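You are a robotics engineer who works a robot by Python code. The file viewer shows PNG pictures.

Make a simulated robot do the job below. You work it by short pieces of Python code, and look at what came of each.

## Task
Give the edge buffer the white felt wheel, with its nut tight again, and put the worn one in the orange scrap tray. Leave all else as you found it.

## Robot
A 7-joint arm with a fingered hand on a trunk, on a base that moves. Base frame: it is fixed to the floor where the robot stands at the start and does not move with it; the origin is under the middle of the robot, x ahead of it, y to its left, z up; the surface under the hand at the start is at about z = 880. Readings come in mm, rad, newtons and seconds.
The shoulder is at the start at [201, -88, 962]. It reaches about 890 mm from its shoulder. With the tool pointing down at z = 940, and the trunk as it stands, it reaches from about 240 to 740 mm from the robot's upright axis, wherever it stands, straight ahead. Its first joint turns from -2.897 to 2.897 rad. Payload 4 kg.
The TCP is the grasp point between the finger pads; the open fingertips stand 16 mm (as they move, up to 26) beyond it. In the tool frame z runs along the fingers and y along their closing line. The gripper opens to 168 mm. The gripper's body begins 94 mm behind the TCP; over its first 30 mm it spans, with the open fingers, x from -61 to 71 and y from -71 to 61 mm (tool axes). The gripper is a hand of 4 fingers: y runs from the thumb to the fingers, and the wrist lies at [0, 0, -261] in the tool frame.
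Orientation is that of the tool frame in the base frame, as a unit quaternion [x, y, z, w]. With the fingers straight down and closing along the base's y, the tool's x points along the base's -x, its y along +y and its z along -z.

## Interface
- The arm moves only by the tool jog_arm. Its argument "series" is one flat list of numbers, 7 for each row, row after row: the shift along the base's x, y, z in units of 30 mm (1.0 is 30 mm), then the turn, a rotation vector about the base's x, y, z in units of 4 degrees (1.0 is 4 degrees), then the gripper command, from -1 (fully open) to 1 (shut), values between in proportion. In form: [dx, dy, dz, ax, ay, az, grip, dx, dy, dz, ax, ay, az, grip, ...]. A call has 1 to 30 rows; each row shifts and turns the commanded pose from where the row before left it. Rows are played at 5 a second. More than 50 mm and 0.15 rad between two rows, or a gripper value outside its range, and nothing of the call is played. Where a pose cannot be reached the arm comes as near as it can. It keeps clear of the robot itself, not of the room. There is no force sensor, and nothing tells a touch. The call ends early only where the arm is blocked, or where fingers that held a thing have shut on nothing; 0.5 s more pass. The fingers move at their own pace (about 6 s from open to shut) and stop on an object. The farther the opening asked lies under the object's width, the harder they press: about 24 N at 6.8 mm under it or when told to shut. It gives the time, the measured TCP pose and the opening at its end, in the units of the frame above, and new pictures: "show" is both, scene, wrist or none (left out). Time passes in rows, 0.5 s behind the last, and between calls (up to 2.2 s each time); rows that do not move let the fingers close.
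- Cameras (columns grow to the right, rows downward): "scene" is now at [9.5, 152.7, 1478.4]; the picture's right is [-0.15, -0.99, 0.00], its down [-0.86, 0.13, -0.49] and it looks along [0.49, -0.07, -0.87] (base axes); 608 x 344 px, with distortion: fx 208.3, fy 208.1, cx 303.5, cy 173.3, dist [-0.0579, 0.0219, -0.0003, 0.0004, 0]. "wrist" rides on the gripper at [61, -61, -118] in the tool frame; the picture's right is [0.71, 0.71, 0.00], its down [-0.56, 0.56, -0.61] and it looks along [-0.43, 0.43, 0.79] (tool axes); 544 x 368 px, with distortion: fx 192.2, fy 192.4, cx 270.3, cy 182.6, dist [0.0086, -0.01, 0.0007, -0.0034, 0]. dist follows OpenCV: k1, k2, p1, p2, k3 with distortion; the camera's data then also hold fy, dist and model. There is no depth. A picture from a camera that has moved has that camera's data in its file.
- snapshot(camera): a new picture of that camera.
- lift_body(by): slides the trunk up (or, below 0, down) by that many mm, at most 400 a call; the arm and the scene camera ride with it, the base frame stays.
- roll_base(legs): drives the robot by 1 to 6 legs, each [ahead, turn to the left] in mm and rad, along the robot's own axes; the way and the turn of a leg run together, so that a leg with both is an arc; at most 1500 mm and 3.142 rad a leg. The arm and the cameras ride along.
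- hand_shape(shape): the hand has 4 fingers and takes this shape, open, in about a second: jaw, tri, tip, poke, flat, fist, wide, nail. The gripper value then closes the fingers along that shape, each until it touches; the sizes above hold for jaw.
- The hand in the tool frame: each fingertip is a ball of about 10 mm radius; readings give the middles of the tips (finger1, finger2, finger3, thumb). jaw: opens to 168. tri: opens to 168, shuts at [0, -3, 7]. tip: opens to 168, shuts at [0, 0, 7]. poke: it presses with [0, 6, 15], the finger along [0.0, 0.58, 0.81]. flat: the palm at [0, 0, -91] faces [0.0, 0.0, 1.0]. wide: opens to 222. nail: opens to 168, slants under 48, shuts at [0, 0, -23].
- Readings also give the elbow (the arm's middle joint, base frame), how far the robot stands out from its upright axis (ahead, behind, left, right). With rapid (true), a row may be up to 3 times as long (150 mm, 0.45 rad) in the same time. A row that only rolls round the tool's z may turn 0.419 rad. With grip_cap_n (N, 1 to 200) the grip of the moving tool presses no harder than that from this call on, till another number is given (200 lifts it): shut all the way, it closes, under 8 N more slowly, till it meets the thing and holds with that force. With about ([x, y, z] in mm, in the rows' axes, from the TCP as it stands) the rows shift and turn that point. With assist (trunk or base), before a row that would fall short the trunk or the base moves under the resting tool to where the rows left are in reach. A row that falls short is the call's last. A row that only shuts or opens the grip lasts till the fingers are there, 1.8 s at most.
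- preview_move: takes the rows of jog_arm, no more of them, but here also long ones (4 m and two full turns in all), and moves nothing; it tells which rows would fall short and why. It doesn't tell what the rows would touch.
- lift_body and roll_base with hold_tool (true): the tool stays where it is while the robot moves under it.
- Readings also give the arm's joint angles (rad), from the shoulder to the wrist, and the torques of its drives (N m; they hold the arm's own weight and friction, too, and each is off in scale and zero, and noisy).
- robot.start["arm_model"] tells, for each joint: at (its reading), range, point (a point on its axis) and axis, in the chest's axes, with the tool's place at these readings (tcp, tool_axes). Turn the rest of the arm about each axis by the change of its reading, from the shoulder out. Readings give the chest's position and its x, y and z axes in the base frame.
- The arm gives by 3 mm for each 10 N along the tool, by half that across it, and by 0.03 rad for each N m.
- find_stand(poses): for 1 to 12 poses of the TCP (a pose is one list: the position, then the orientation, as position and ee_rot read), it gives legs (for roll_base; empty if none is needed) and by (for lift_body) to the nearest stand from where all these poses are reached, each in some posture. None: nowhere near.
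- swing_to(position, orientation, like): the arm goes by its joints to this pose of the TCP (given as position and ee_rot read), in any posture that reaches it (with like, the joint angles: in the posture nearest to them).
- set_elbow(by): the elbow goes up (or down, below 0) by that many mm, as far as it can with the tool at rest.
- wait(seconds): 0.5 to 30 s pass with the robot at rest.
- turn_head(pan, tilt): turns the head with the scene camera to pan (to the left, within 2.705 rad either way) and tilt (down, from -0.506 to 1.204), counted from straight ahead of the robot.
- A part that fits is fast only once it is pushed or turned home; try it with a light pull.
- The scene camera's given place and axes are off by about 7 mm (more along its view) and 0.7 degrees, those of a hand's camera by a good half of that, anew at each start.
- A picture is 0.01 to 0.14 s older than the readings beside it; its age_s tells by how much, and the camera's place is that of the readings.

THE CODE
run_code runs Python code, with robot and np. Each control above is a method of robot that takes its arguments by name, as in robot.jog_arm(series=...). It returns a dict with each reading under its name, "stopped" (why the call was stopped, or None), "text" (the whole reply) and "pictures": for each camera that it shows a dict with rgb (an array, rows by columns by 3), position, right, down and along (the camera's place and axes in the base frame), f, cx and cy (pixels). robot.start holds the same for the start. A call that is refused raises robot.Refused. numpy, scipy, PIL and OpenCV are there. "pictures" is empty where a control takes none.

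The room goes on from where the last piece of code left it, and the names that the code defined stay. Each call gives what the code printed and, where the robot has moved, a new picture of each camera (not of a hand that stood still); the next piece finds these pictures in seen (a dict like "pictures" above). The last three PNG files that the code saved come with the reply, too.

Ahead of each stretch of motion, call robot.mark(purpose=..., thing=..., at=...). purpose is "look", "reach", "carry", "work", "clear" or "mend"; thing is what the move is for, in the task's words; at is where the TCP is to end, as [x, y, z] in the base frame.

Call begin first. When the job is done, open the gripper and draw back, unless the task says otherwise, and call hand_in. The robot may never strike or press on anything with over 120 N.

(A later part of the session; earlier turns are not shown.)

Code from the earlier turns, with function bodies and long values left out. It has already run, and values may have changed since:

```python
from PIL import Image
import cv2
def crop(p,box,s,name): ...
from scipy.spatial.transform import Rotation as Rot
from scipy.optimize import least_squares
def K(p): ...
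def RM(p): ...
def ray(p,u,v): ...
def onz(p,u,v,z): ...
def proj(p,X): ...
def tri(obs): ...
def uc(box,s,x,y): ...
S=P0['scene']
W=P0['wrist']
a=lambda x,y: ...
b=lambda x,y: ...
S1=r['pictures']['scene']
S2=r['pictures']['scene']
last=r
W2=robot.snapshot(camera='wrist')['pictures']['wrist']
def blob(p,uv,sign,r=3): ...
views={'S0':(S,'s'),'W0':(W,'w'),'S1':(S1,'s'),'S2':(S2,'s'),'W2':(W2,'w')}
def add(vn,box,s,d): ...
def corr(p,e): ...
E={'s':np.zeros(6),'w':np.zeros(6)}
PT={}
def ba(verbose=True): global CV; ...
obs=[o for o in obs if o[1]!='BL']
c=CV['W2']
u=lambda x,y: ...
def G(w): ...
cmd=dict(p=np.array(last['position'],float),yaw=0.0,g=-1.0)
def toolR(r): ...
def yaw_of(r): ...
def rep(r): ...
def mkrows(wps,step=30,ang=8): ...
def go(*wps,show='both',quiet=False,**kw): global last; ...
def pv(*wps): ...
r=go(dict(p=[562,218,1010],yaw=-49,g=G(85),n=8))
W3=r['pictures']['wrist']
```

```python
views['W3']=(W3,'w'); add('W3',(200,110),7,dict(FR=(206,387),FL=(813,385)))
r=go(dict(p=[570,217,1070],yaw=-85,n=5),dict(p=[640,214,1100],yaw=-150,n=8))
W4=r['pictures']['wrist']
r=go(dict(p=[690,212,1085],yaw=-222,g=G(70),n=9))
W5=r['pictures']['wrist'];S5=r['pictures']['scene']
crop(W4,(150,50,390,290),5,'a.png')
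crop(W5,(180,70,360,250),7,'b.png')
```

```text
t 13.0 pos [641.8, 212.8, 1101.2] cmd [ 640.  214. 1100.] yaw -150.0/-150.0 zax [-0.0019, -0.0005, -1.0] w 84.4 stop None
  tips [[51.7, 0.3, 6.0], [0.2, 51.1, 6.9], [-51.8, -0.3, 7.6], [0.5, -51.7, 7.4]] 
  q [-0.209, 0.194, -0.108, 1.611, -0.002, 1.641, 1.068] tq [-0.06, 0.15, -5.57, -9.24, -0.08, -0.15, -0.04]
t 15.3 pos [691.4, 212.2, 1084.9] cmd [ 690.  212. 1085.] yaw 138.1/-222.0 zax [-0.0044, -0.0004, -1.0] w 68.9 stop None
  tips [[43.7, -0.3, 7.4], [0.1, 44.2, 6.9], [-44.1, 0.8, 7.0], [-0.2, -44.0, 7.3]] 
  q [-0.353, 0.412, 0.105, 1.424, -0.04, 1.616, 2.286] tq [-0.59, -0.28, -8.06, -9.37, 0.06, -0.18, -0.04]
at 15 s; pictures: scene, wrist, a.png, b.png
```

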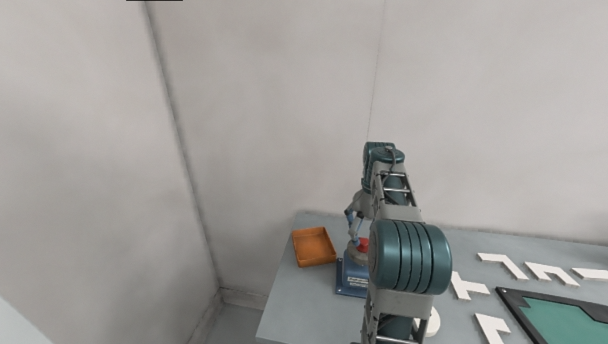

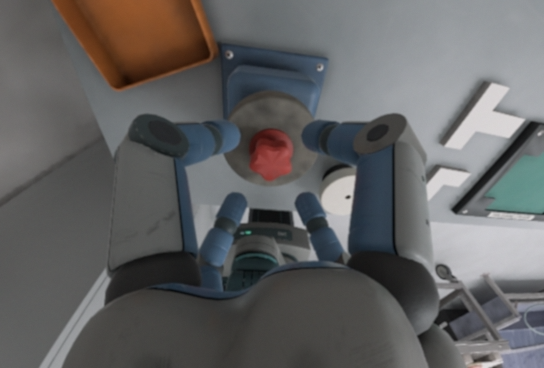

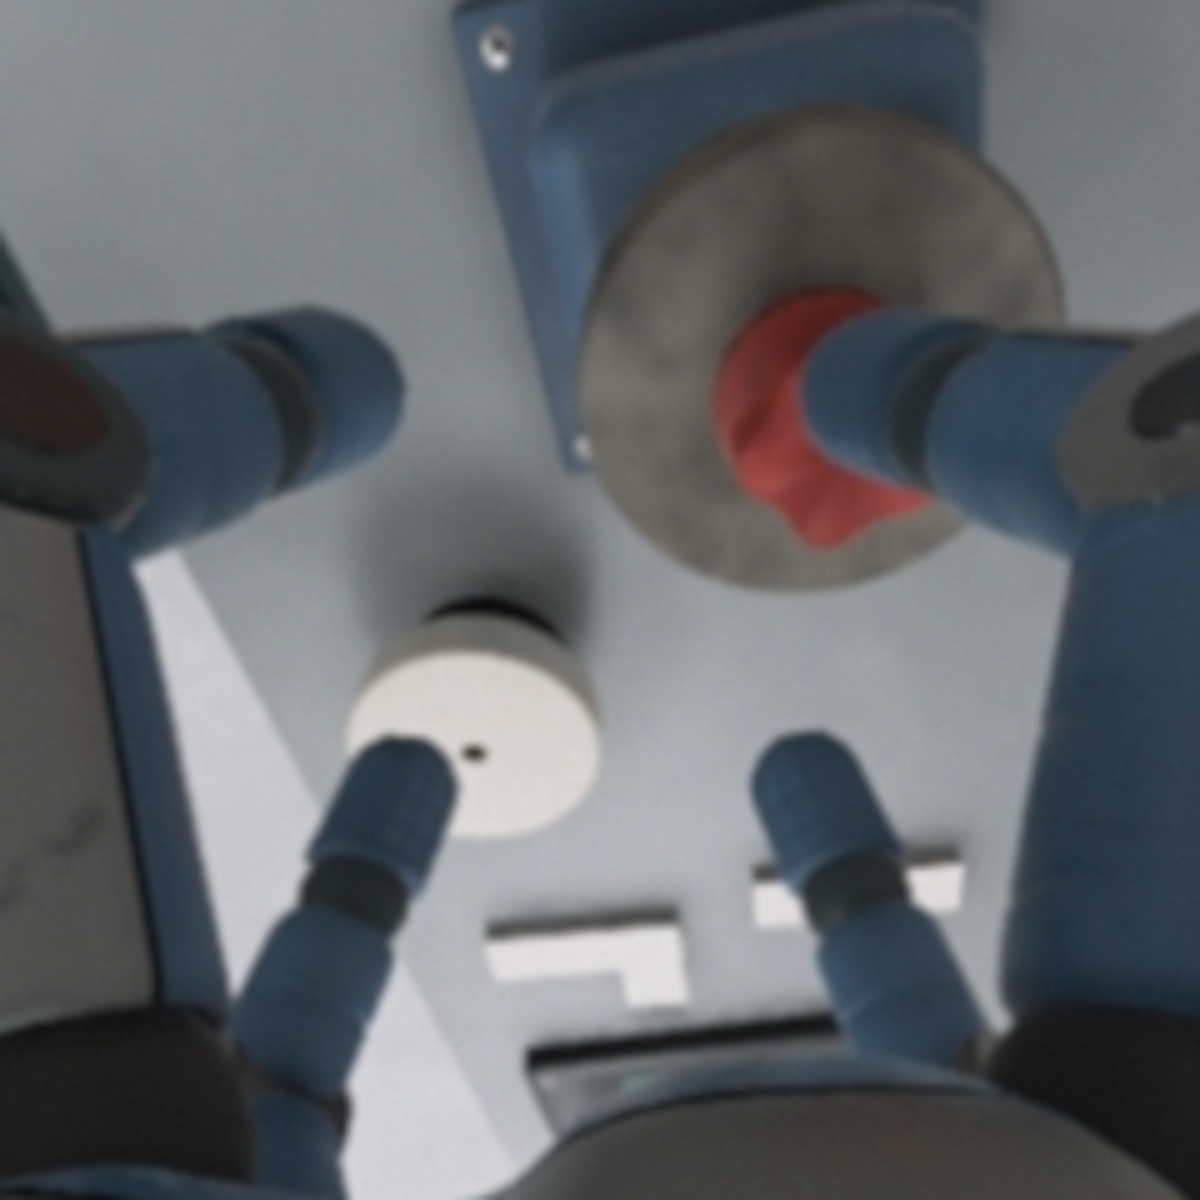

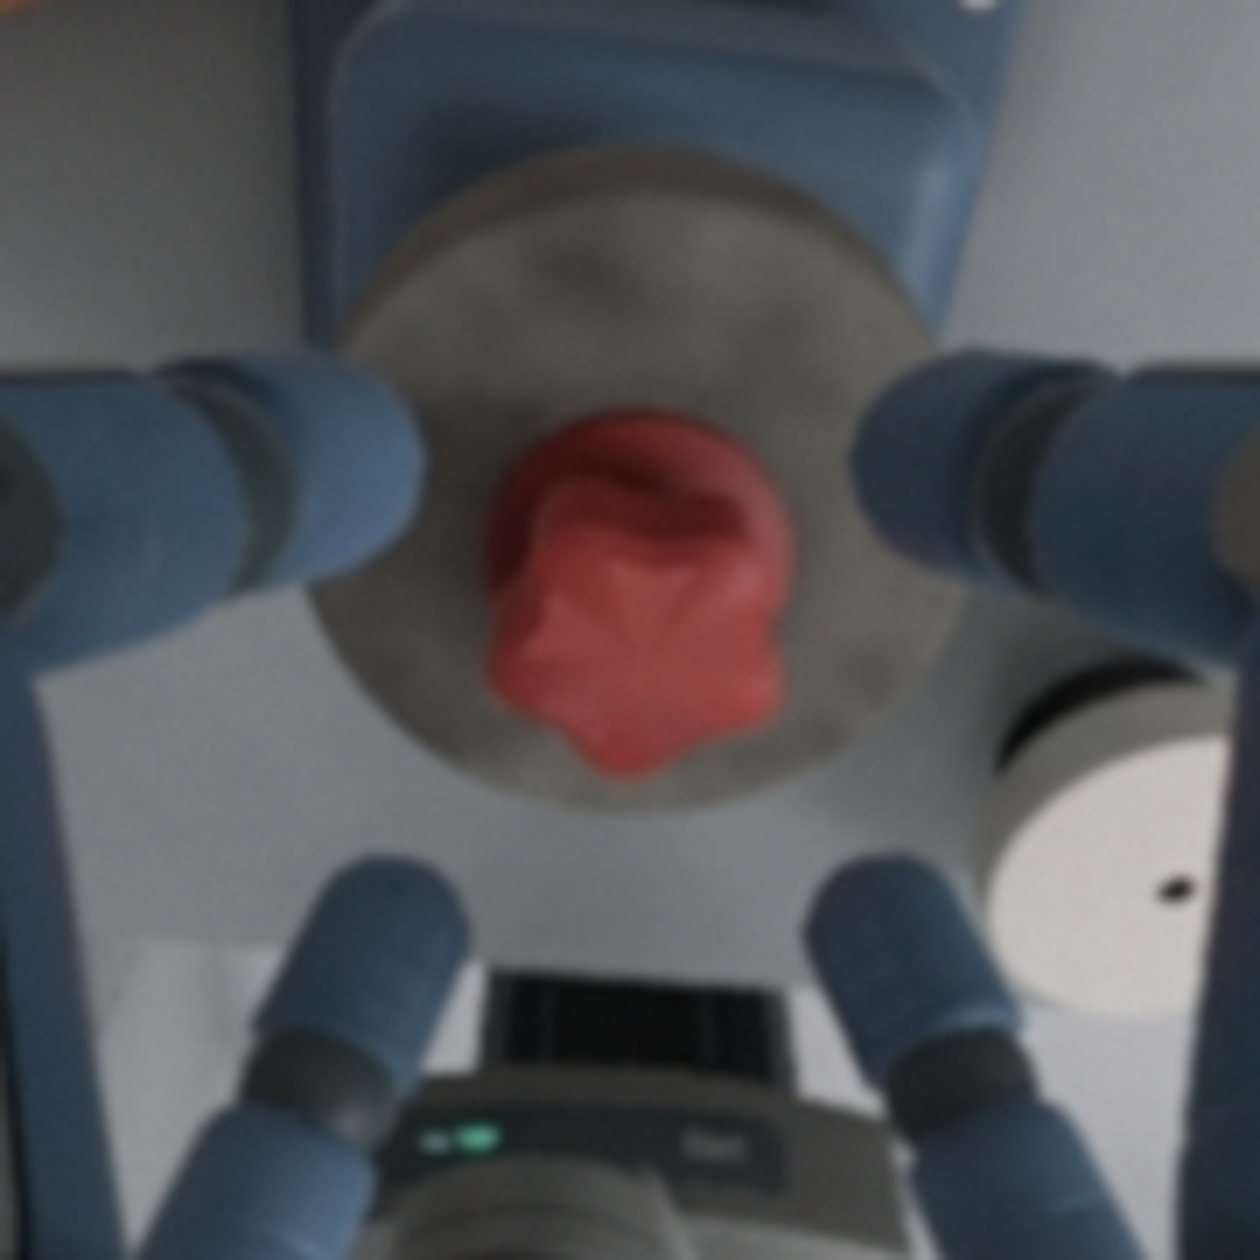

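```python
views['W4']=(W4,'w'); add('W4',(150,50),5,dict(FL=(497,47),hole=(474,752)))
views['W5']=(W5,'w'); add('W5',(180,70),7,dict(hole=(1176,889)))
crop(W5,(210,35,340,85),10,'c.png')
obs+= [('W5','BL',(229.3,54.3)),('W5','BR',(319.9,67.3))]; add('S2',(271,206),8,dict(BL=(554,431)))
s=ba()
print('plate centre',np.mean([PT[k] for k in('BL','BR','FL','FR')],0))
def rect(p,c,z,half,s=8):
    n=int(2*half*s); a=(np.arange(n)+.5)/s-half
    Y,X=np.meshgrid(c[1]-a,c[0]-a)
    uv=proj(p,np.c_[X.ravel(),Y.ravel(),np.full(X.size,z)]).reshape(n,n,2).astype(np.float32)
    return cv2.remap(p['rgb'],uv[...,0],uv[...,1],cv2.INTER_CUBIC)
def rings(im,rs,s=8):
    im=im.copy();n=im.shape[0]
    for r_ in rs: cv2.circle(im,(n//2,n//2),int(r_*s),(0,255,0),1)
    cv2.drawMarker(im,(n//2,n//2),(0,255,0)); return im
c0=PT['nut']
ims=[np.hstack([rings(rect(CV[v],c0,z,60,4),rs,4) for v in('W2','W4','W5')]) for z,rs in((1025,[23,50]),(1055,[16,21]))]
Image.fromarray(np.vstack(ims)).save('a.png')
```

```text
BL [756.17 269.06 891.2 ] [1.   0.97 4.17]
BR [747.73 142.98 890.29] [0.84 0.78 3.67]
FL [629.47 277.65 889.59] [0.76 0.72 3.63]
FR [620.71 150.58 890.15] [0.77 0.61 3.5 ]
hole [549.24  58.79 937.63] [0.59 0.6  3.27]
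nut [ 689.51  210.74 1055.1 ] [1.32 0.93 3.2 ]
Es [-1.05 -2.79  5.24 -0.05  0.41  0.43] Ew [-0.15 -2.28 -2.09 -0.27  0.   -0.14] rms px 0.13664073907898286
plate centre [688.52 210.06 890.31]
at 15 s; pictures: c.png, a.png
```

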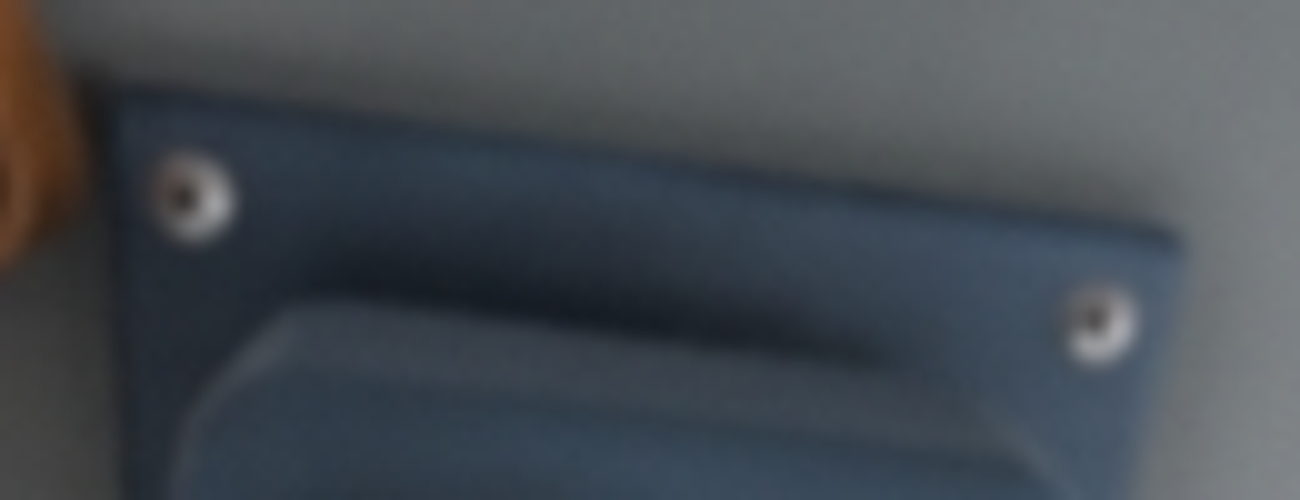

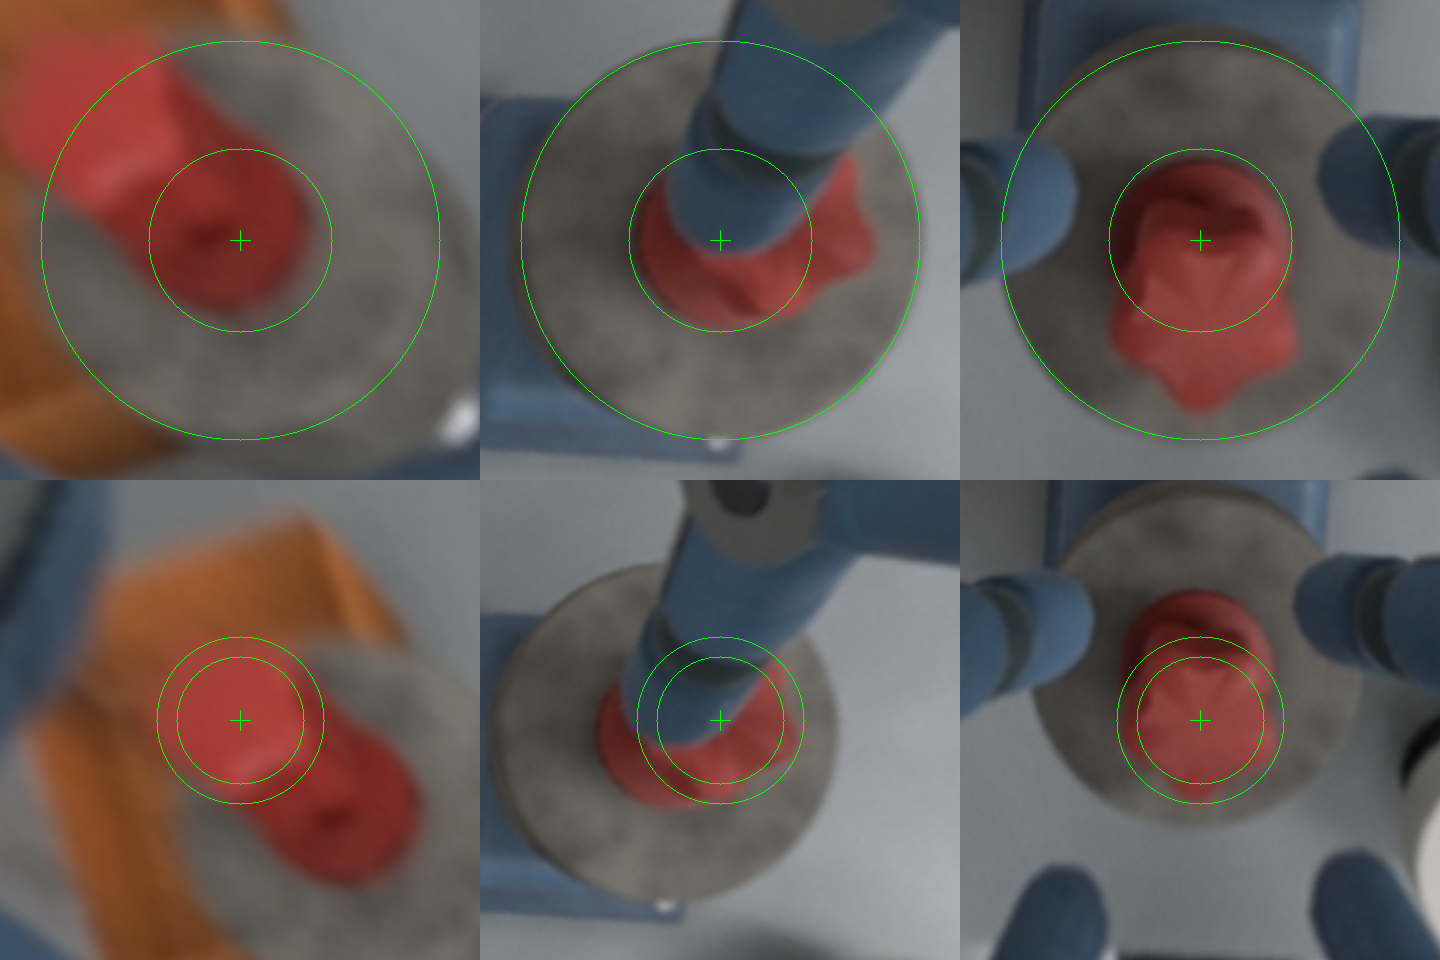

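```python
AX=np.array([689.0,210.4])
robot.mark(purpose='reach',thing='nut of the edge buffer',at=[*AX,1052])
r=go(dict(p=[*AX,1052],yaw=-252,g=G(54),n=4),dict(g=1,n=1),dict(g=1,n=1))
W6=r['pictures']['wrist'];R6=r
crop(W6,(180,70,360,250),7,'b.png')
def cw(p): return corr(p,E['w'])
def cs(p): return corr(p,E['s'])
def top(p,c,zs,name='a.png',half=60,s=5):
    Image.fromarray(np.hstack([rings(rect(cw(p),c,z,half,s),rs,s) for z,rs in zs])).save(name)
top(W6,AX,((1025,[20,50]),(1055,[16,20])))
```

```text
t 18.4 pos [690.0, 210.1, 1051.5] cmd [ 689.   210.4 1052. ] yaw 108.0/-252.0 zax [0.0004, -0.0028, -1.0] w 31.9 stop None
  tips [[23.3, -0.1, 6.1], [0.3, 27.6, 6.4], [-27.6, 0.6, 5.9], [0.7, -23.6, 6.5]] 
  q [-0.86, 1.0, 0.344, 1.229, 0.463, 1.567, 2.231] tq [-1.09, 0.23, -10.61, -10.4, 0.06, 0.13, -0.04]
at 18 s; pictures: scene, wrist, b.png, a.png
```

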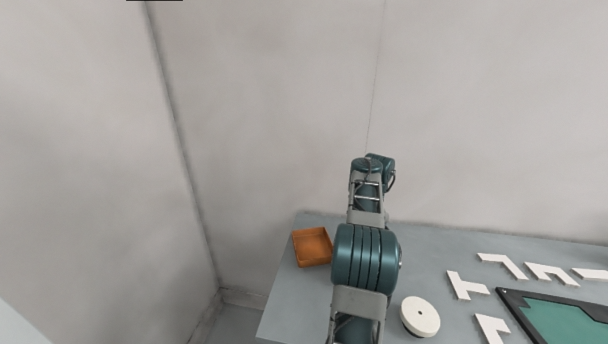

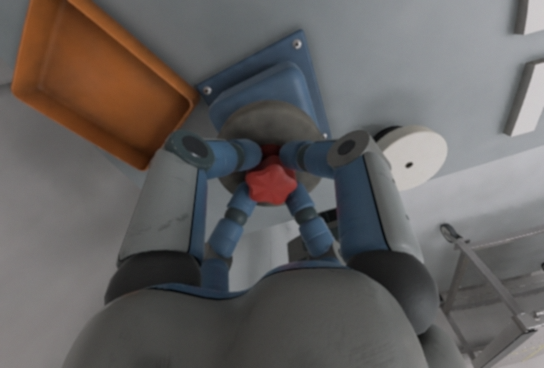

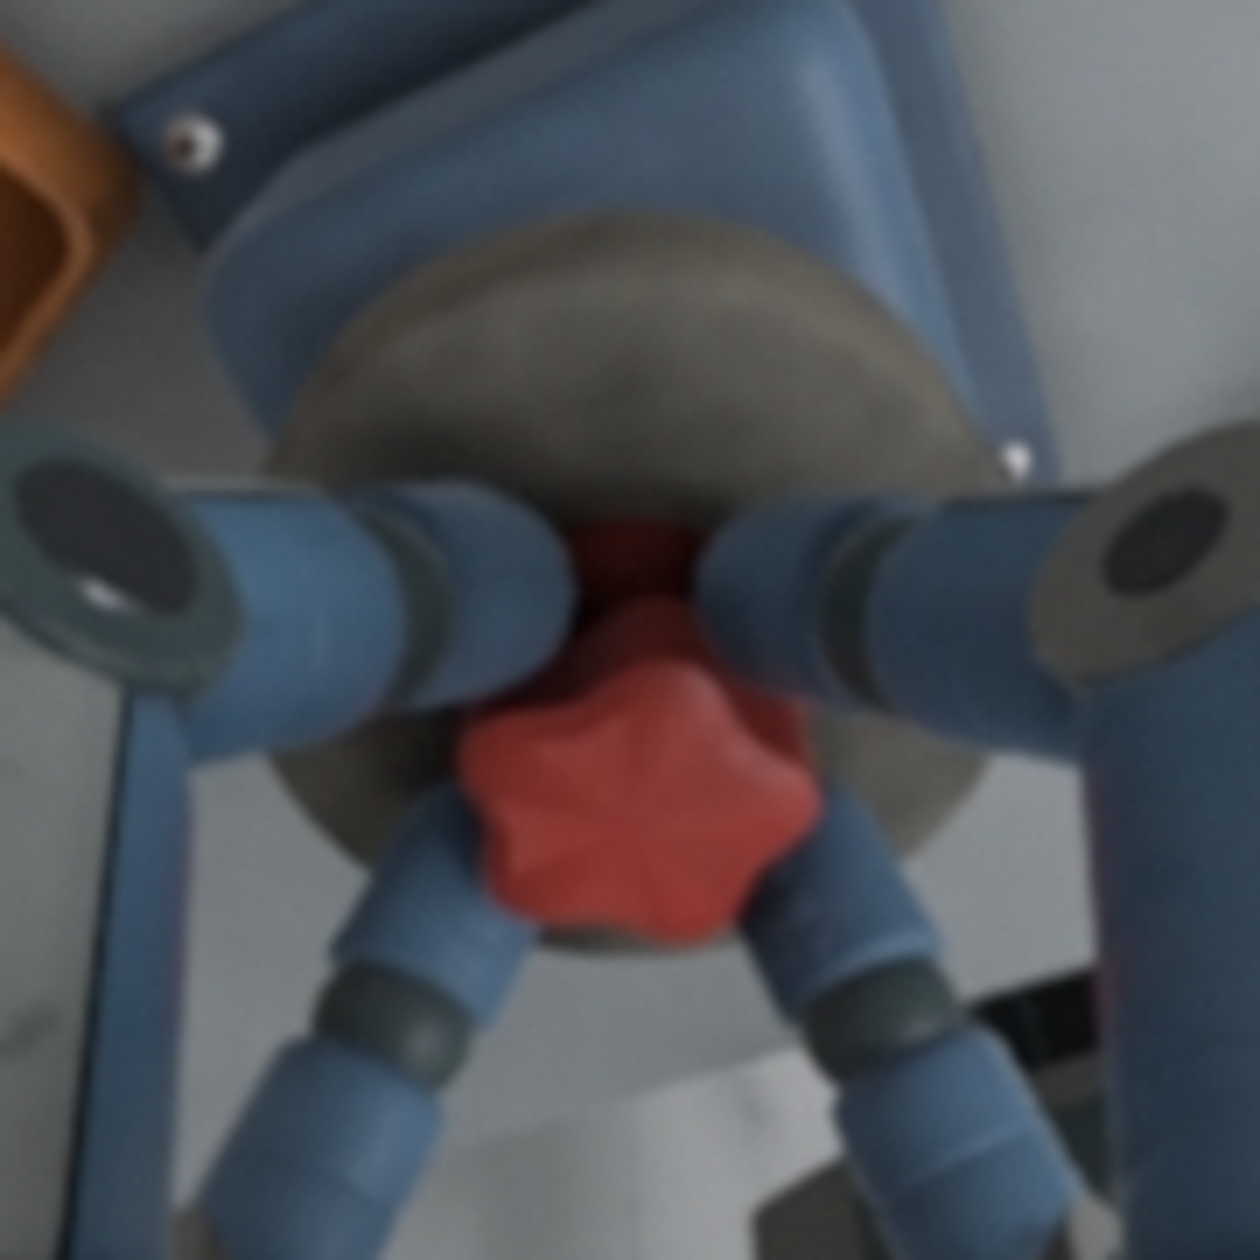

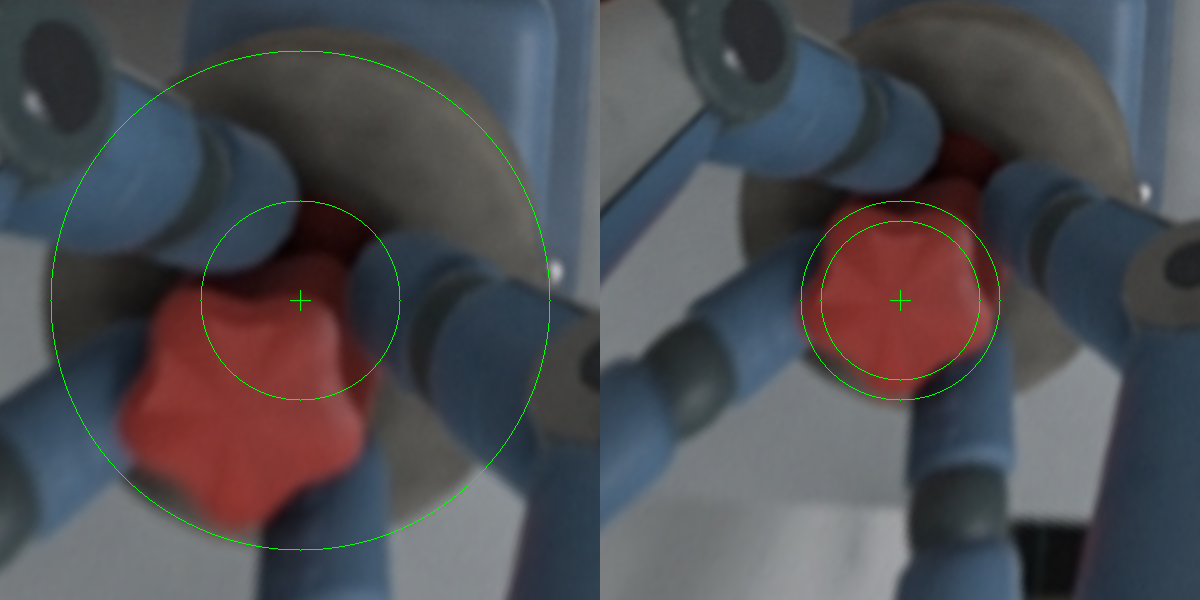

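```python
robot.mark(purpose='work',thing='nut of the edge buffer',at=[*AX,1054])
r=go(dict(yaw=-172,n=10))
W7=r['pictures']['wrist'];R7=r
crop(W7,(180,70,360,250),7,'b.png')
top(W7,AX,((1025,[20,50]),(1055,[16,20])))
```

```text
t 21.1 pos [690.4, 213.5, 1051.0] cmd [ 689.   210.4 1052. ] yaw -171.3/-172.0 zax [-0.004, -0.0003, -1.0] w 31.9 stop None
  tips [[22.0, -0.1, 5.8], [-0.2, 26.7, 6.2], [-27.6, 0.6, 5.9], [-1.1, -23.7, 6.9]] 
  q [-0.862, 1.147, 0.339, 1.234, -0.372, 1.573, 1.51] tq [5.12, 2.27, -10.78, -10.46, 0.6, 0.26, -0.01]
at 21 s; pictures: scene, wrist, b.png, a.png
```

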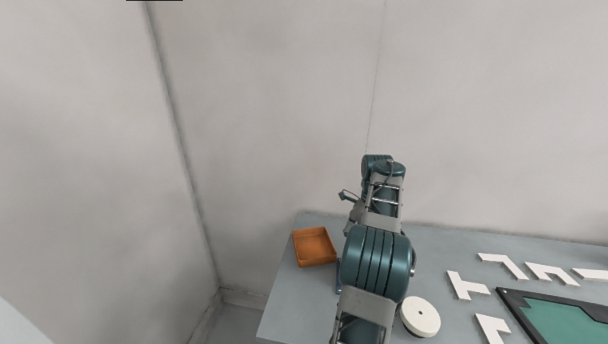

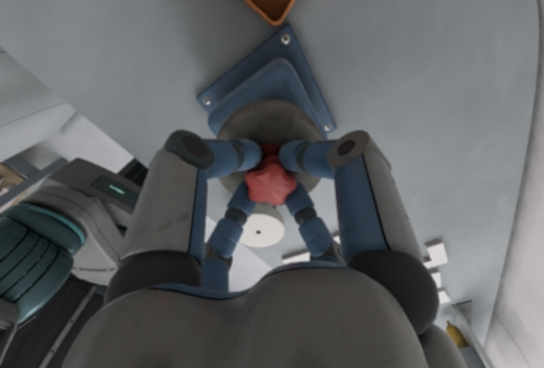

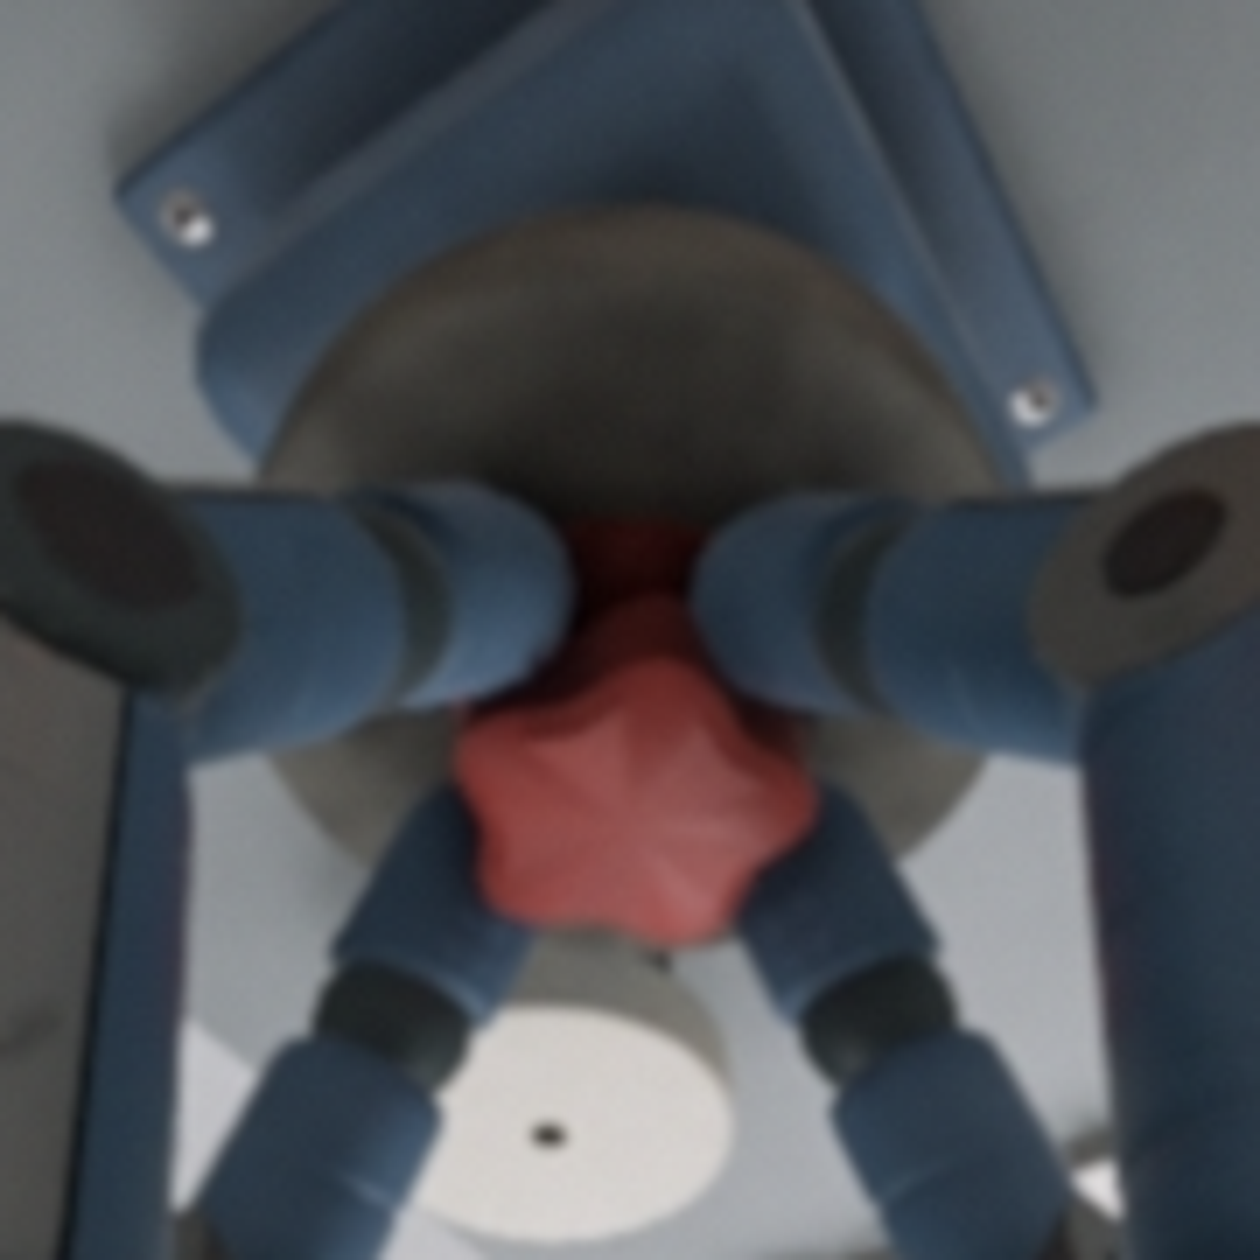

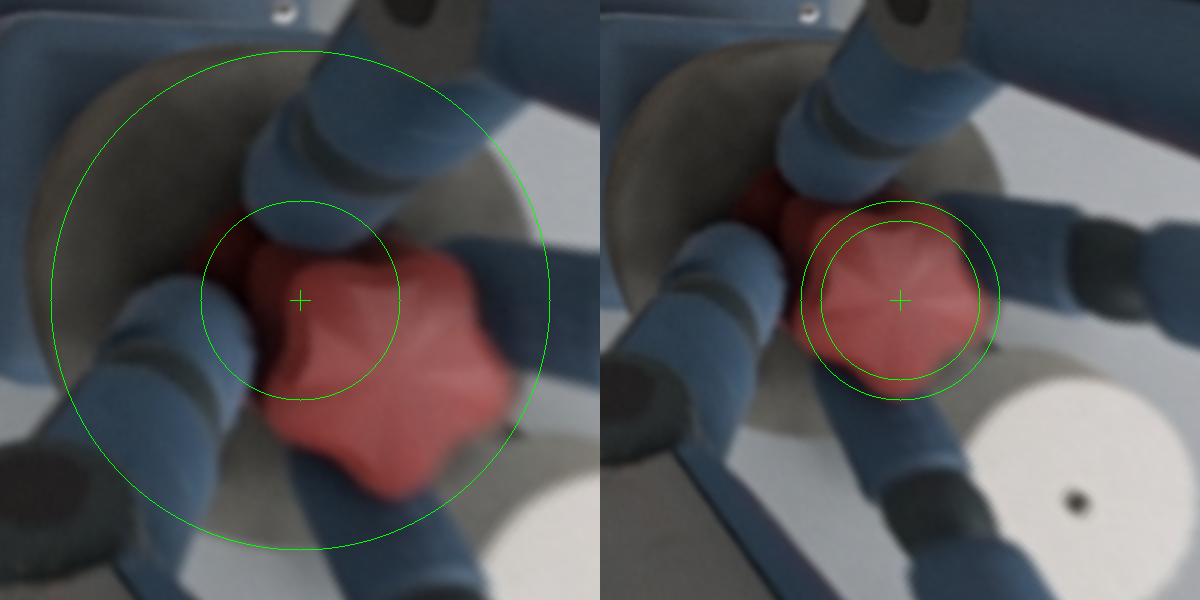

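```python
log=[R6,R7]
r=go(dict(p=[689.2,211.5,1053],yaw=-52,n=15))
W8=r['pictures']['wrist'];log.append(r)
crop(W8,(180,70,360,250),7,'b.png')
top(W8,AX,((1025,[20,50]),(1055,[16,20])))
```

```text
t 24.6 pos [685.6, 212.1, 1052.7] cmd [ 689.2  211.5 1053. ] yaw -51.4/-52.0 zax [-0.0071, -0.0055, -1.0] w 31.3 stop None
  tips [[21.8, -0.3, 6.4], [-0.2, 26.7, 6.2], [-27.6, 0.6, 5.9], [-1.1, -23.7, 6.9]] 
  q [-0.56, 0.892, 0.333, 1.241, -1.253, 1.576, 0.25] tq [3.57, 0.18, -11.87, -15.87, 1.47, -1.54, -0.12]
at 25 s; pictures: scene, wrist, b.png, a.png
```

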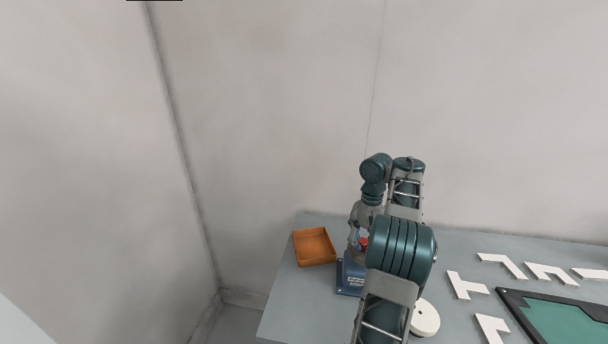

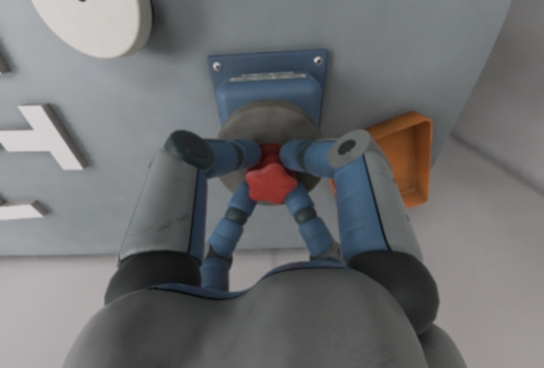

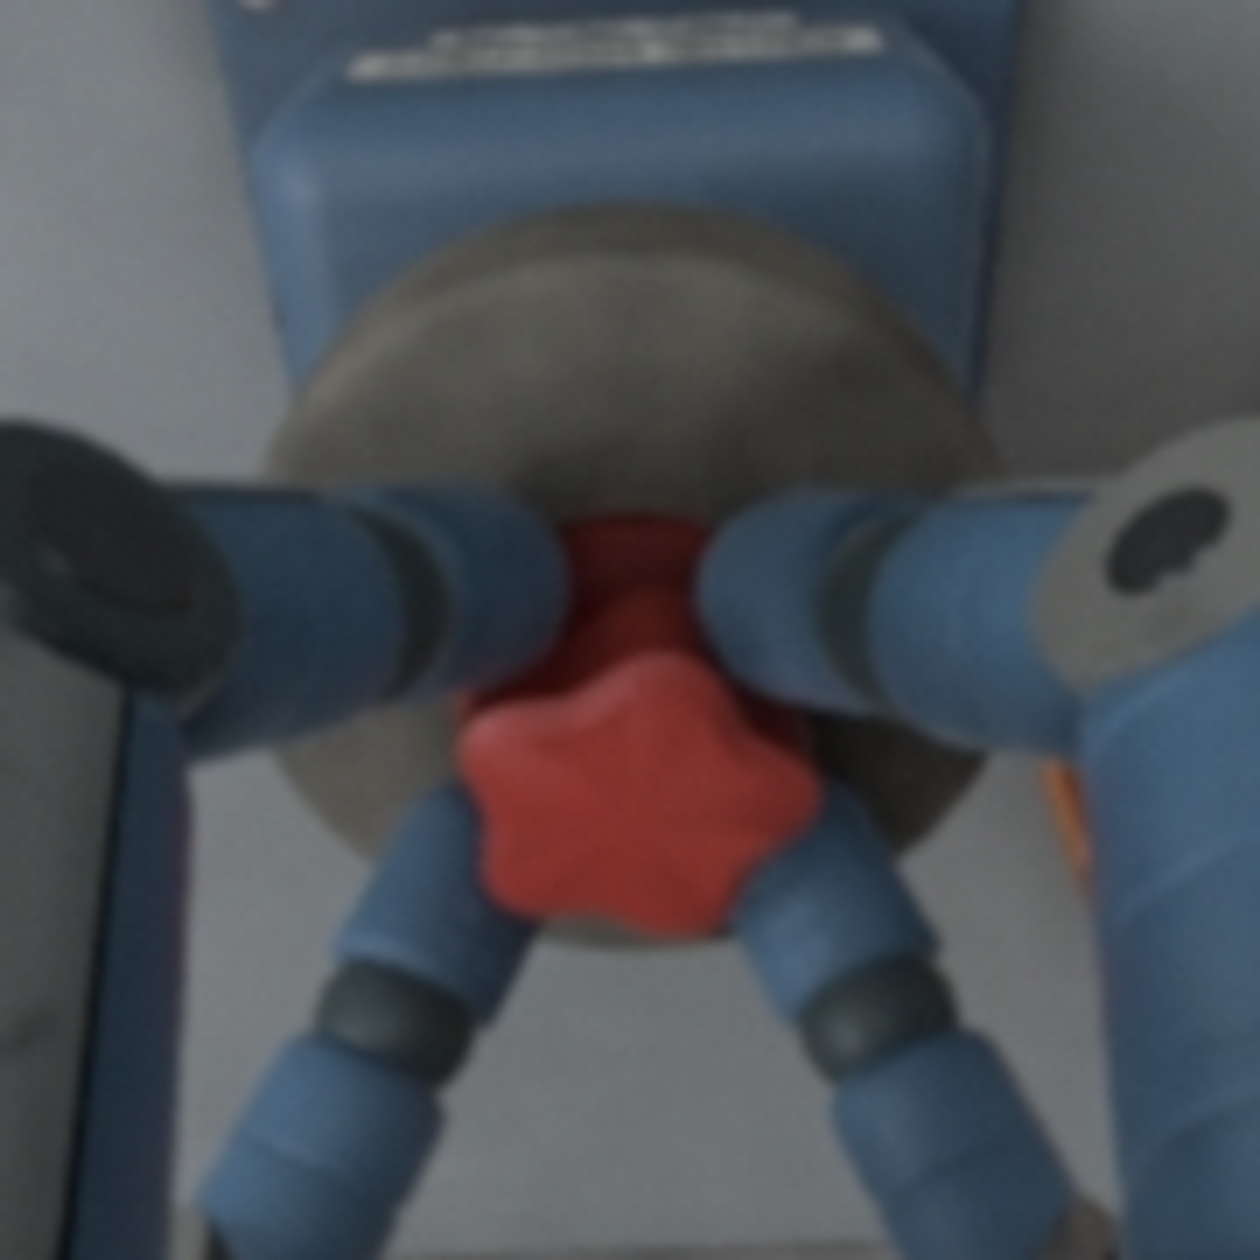

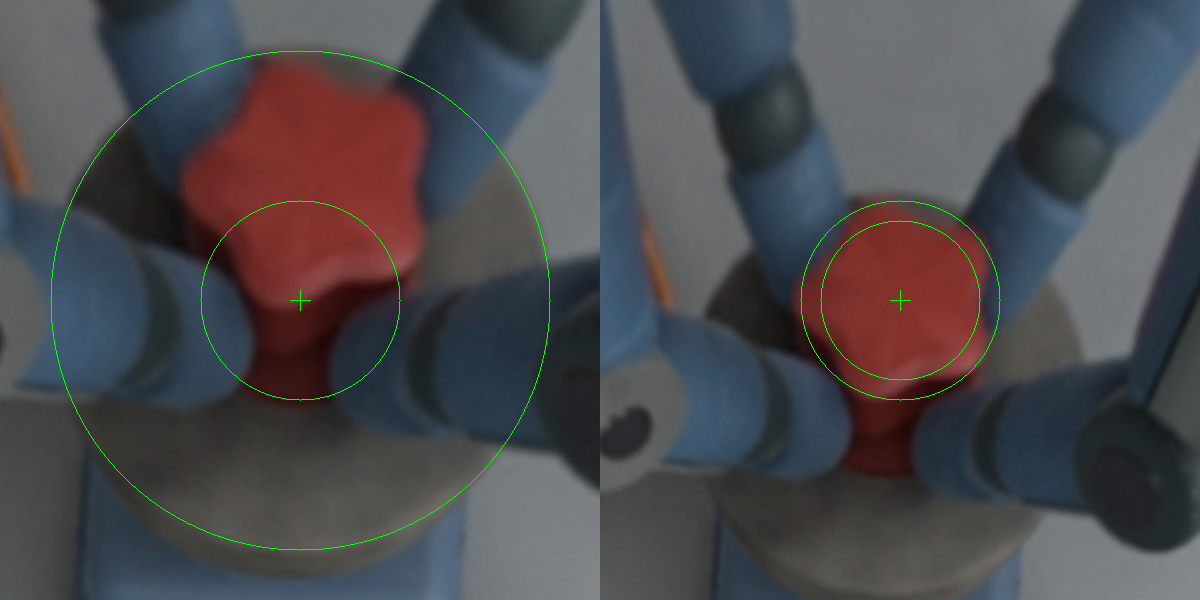

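```python
AM=robot.start['arm_model']
def fk(q):
    R=np.eye(3);t=np.zeros(3);pts=[];axs=[]
    for i in range(7):
        p=R@np.array(AM['point'][i])+t;a=R@np.array(AM['axis'][i]);pts.append(p);axs.append(a)
        Ri=Rot.from_rotvec(a/np.linalg.norm(a)*(q[i]-AM['at'][i])).as_matrix();R=Ri@R;t=Ri@(t-p)+p
    return np.array(pts),np.array(axs),R@np.array(AM['tcp'])+t
def gfeat(q):
    p,a,t=fk(q); f=lambda j,x:a[j]@np.cross((x-p[j])/1e3,[0,0,1])
    return np.array([[f(2,p[3]),f(2,p[5]),1,0],[0,f(3,p[5]),0,1]])
FREE=[([0.557,-0.435,-0.291,1.7,0,1.733,-1.693],[-3.48,-9.3]),([0.042,-0.291,-0.424,2.199,0.014,1.365,-0.482],[-2.36,-9.78]),([-0.209,0.194,-0.108,1.611,0,1.641,1.068],[-5.57,-9.24]),([-0.353,0.412,0.105,1.424,-0.04,1.616,2.286],[-8.06,-9.37])]
def gfit():
    global GC
    A=np.vstack([gfeat(q) for q,_ in FREE]);b=np.ravel([t for _,t in FREE])
    A=np.vstack([A,[0,0,.1,0],[0,0,0,.3]]);b=np.r_[b,0,0];GC=np.linalg.lstsq(A,b,rcond=None)[0];print('g',GC,A@GC-b)
gfit()
def force(r):
    q=r['joint angles'];tq=np.array(r['joint torques']);tq[2:4]-=gfeat(q)@GC
    p,a,t=fk(q);J=np.c_[np.cross(a,(t-p)/1e3),a[:,2]];w=1/np.array([.4,.3,.4,.4,.1,.15,.04])
    return np.linalg.lstsq(J*w[:,None],tq*w,rcond=None)[0]
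for x in log: print('F,Mz by arm',force(x))
def Ryaw(y): return Rot.from_euler('z',y,degrees=True).as_matrix()@np.diag([-1,1,-1.])
def tcp_for(c,off,yaw,z): return np.r_[np.array(c[:2])-(Ryaw(yaw)@np.r_[off[:2],0])[:2],z]
def screw(c,off,y2,z2,ang=8.4):
    y1=cmd['yaw'];z1=cmd['p'][2];n=int(np.ceil(abs(y2-y1)/ang))
    return [dict(p=tcp_for(c,off,y1+(y2-y1)*k/n,z1+(z2-z1)*k/n),yaw=y1+(y2-y1)*k/n,n=1) for k in range(1,n+1)]
AX=np.array([688.3,211.1]);off=np.array([-2.3,1.8])
r=go(*screw(AX,off,120,1054.2));log.append(r);print(force(r))
W9=r['pictures']['wrist']
crop(W9,(180,70,360,250),7,'b.png')
top(W9,AX,((1025,[20,50]),(1056,[16,20])))
```

```text
g [ 9.87 31.82  3.67 -0.4 ] [ 0.03  0.09 -0.    0.22 -0.1  -0.18  0.03 -0.09  0.37 -0.12]
F,Mz by arm [-0.32  0.46  1.93  0.02]
F,Mz by arm [ 0.15 -8.03  1.44  0.01]
F,Mz by arm [20.03 -6.13 10.74  0.12]
t 29.5 pos [691.0, 210.9, 1054.0] cmd [ 691.01  210.01 1054.2 ] yaw 120.7/120.0 zax [-0.0099, -0.0013, -1.0] w 30.8 stop None
  tips [[21.7, 0.1, 5.9], [0.1, 27.1, 7.1], [-27.8, 0.0, 7.1], [-0.1, -22.5, 6.9]] 
  q [-0.368, 0.644, 0.311, 1.269, -1.351, 1.573, -2.597] tq [-0.21, 0.77, -12.72, -15.6, 0.49, -0.66, 0.0]
[ 9.93 -1.53 16.83  0.03]
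at 29 s; pictures: scene, wrist, b.png, a.png
```

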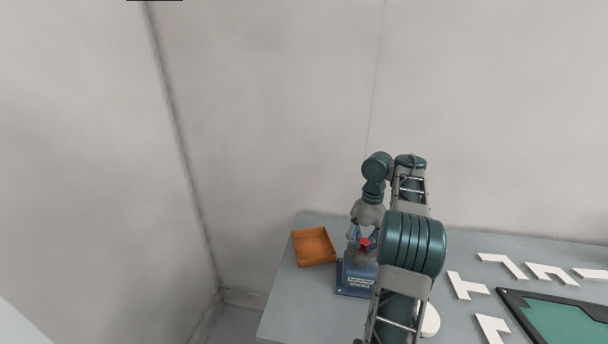

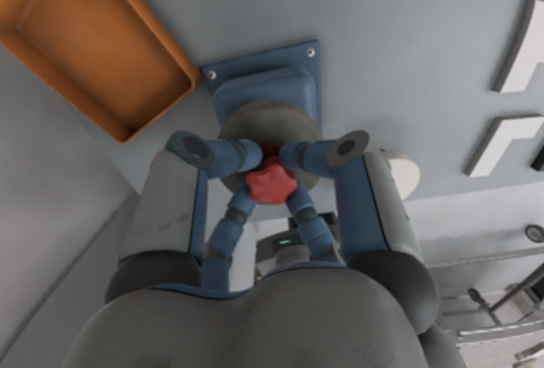

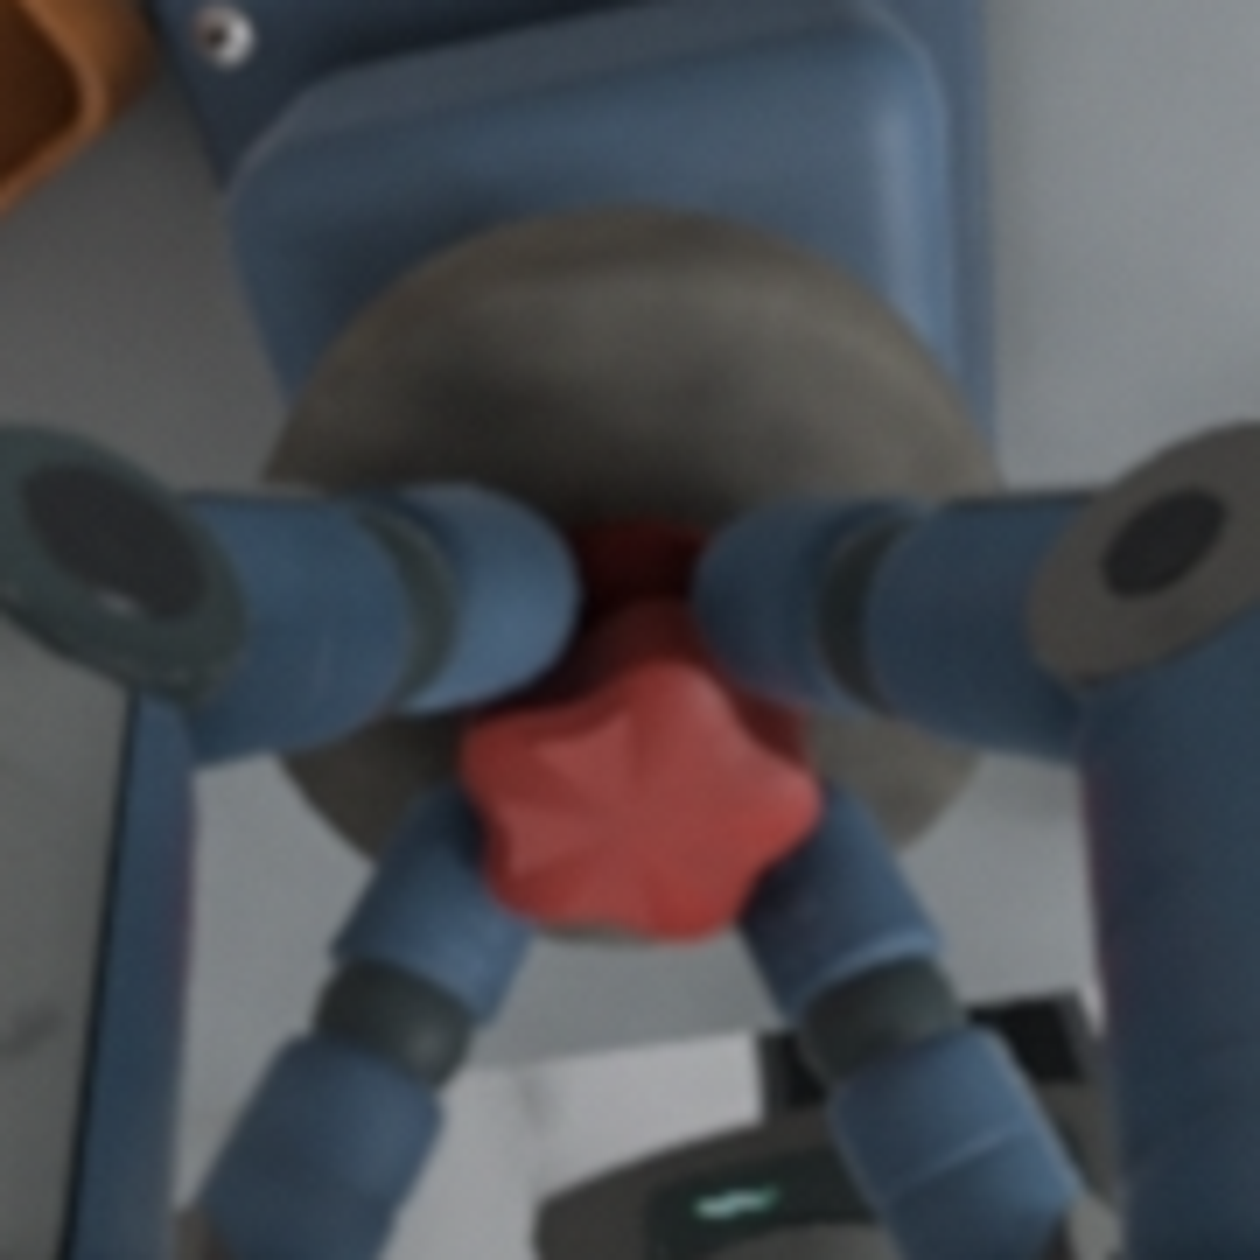

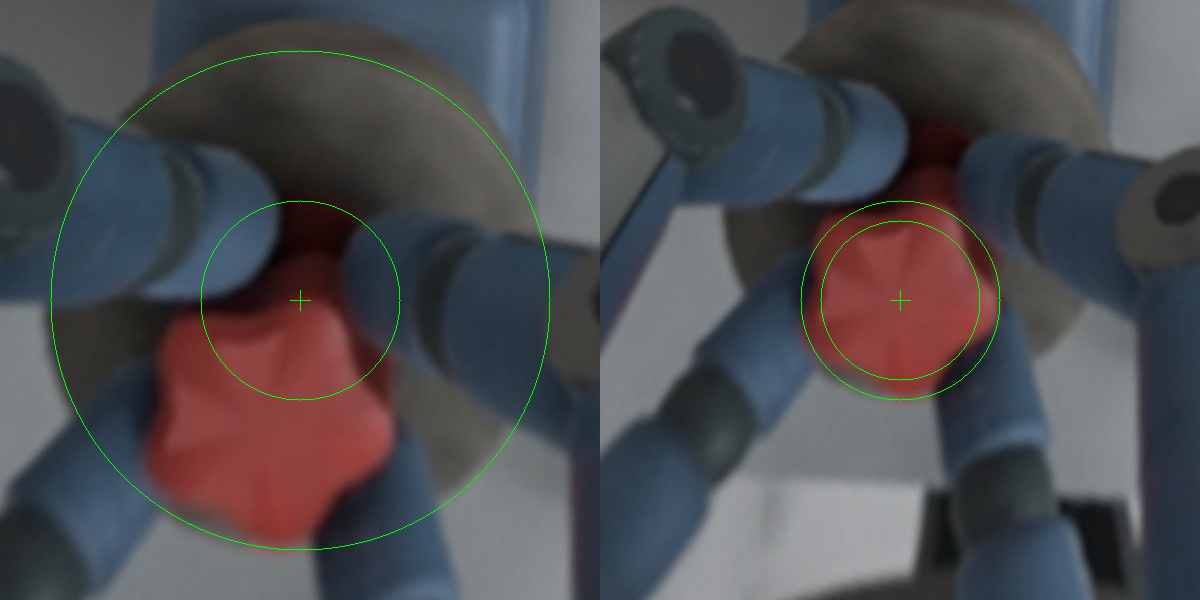

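```python
r=go(dict(g=G(52),n=1),dict(p=[*AX,1053.5],yaw=114,n=1),dict(yaw=-276,ang=23.5),dict(g=1,n=1),dict(n=1));log.append(r);print(force(r))
W10=r['pictures']['wrist']
crop(W10,(180,70,360,250),7,'b.png')
top(W10,AX,((1025,[20,50]),(1056.5,[16,20])))
```

```text
t 36.1 pos [689.7, 209.9, 1057.1] cmd [ 688.3  211.1 1053.5] yaw 84.6/-276.0 zax [-0.003, -0.0027, -1.0] w 32.8 stop None
  tips [[23.9, 0.8, 6.0], [0.7, 27.3, 5.8], [-26.0, -0.9, 5.9], [0.1, -23.7, 5.5]] 
  q [-0.513, 0.44, 0.309, 1.264, 1.213, 1.569, 2.103] tq [-0.45, 0.36, -10.03, -10.28, 0.16, -0.12, 0.01]
[ 0.56 -0.15  5.58 -0.03]
at 36 s; pictures: scene, wrist, b.png, a.png
```

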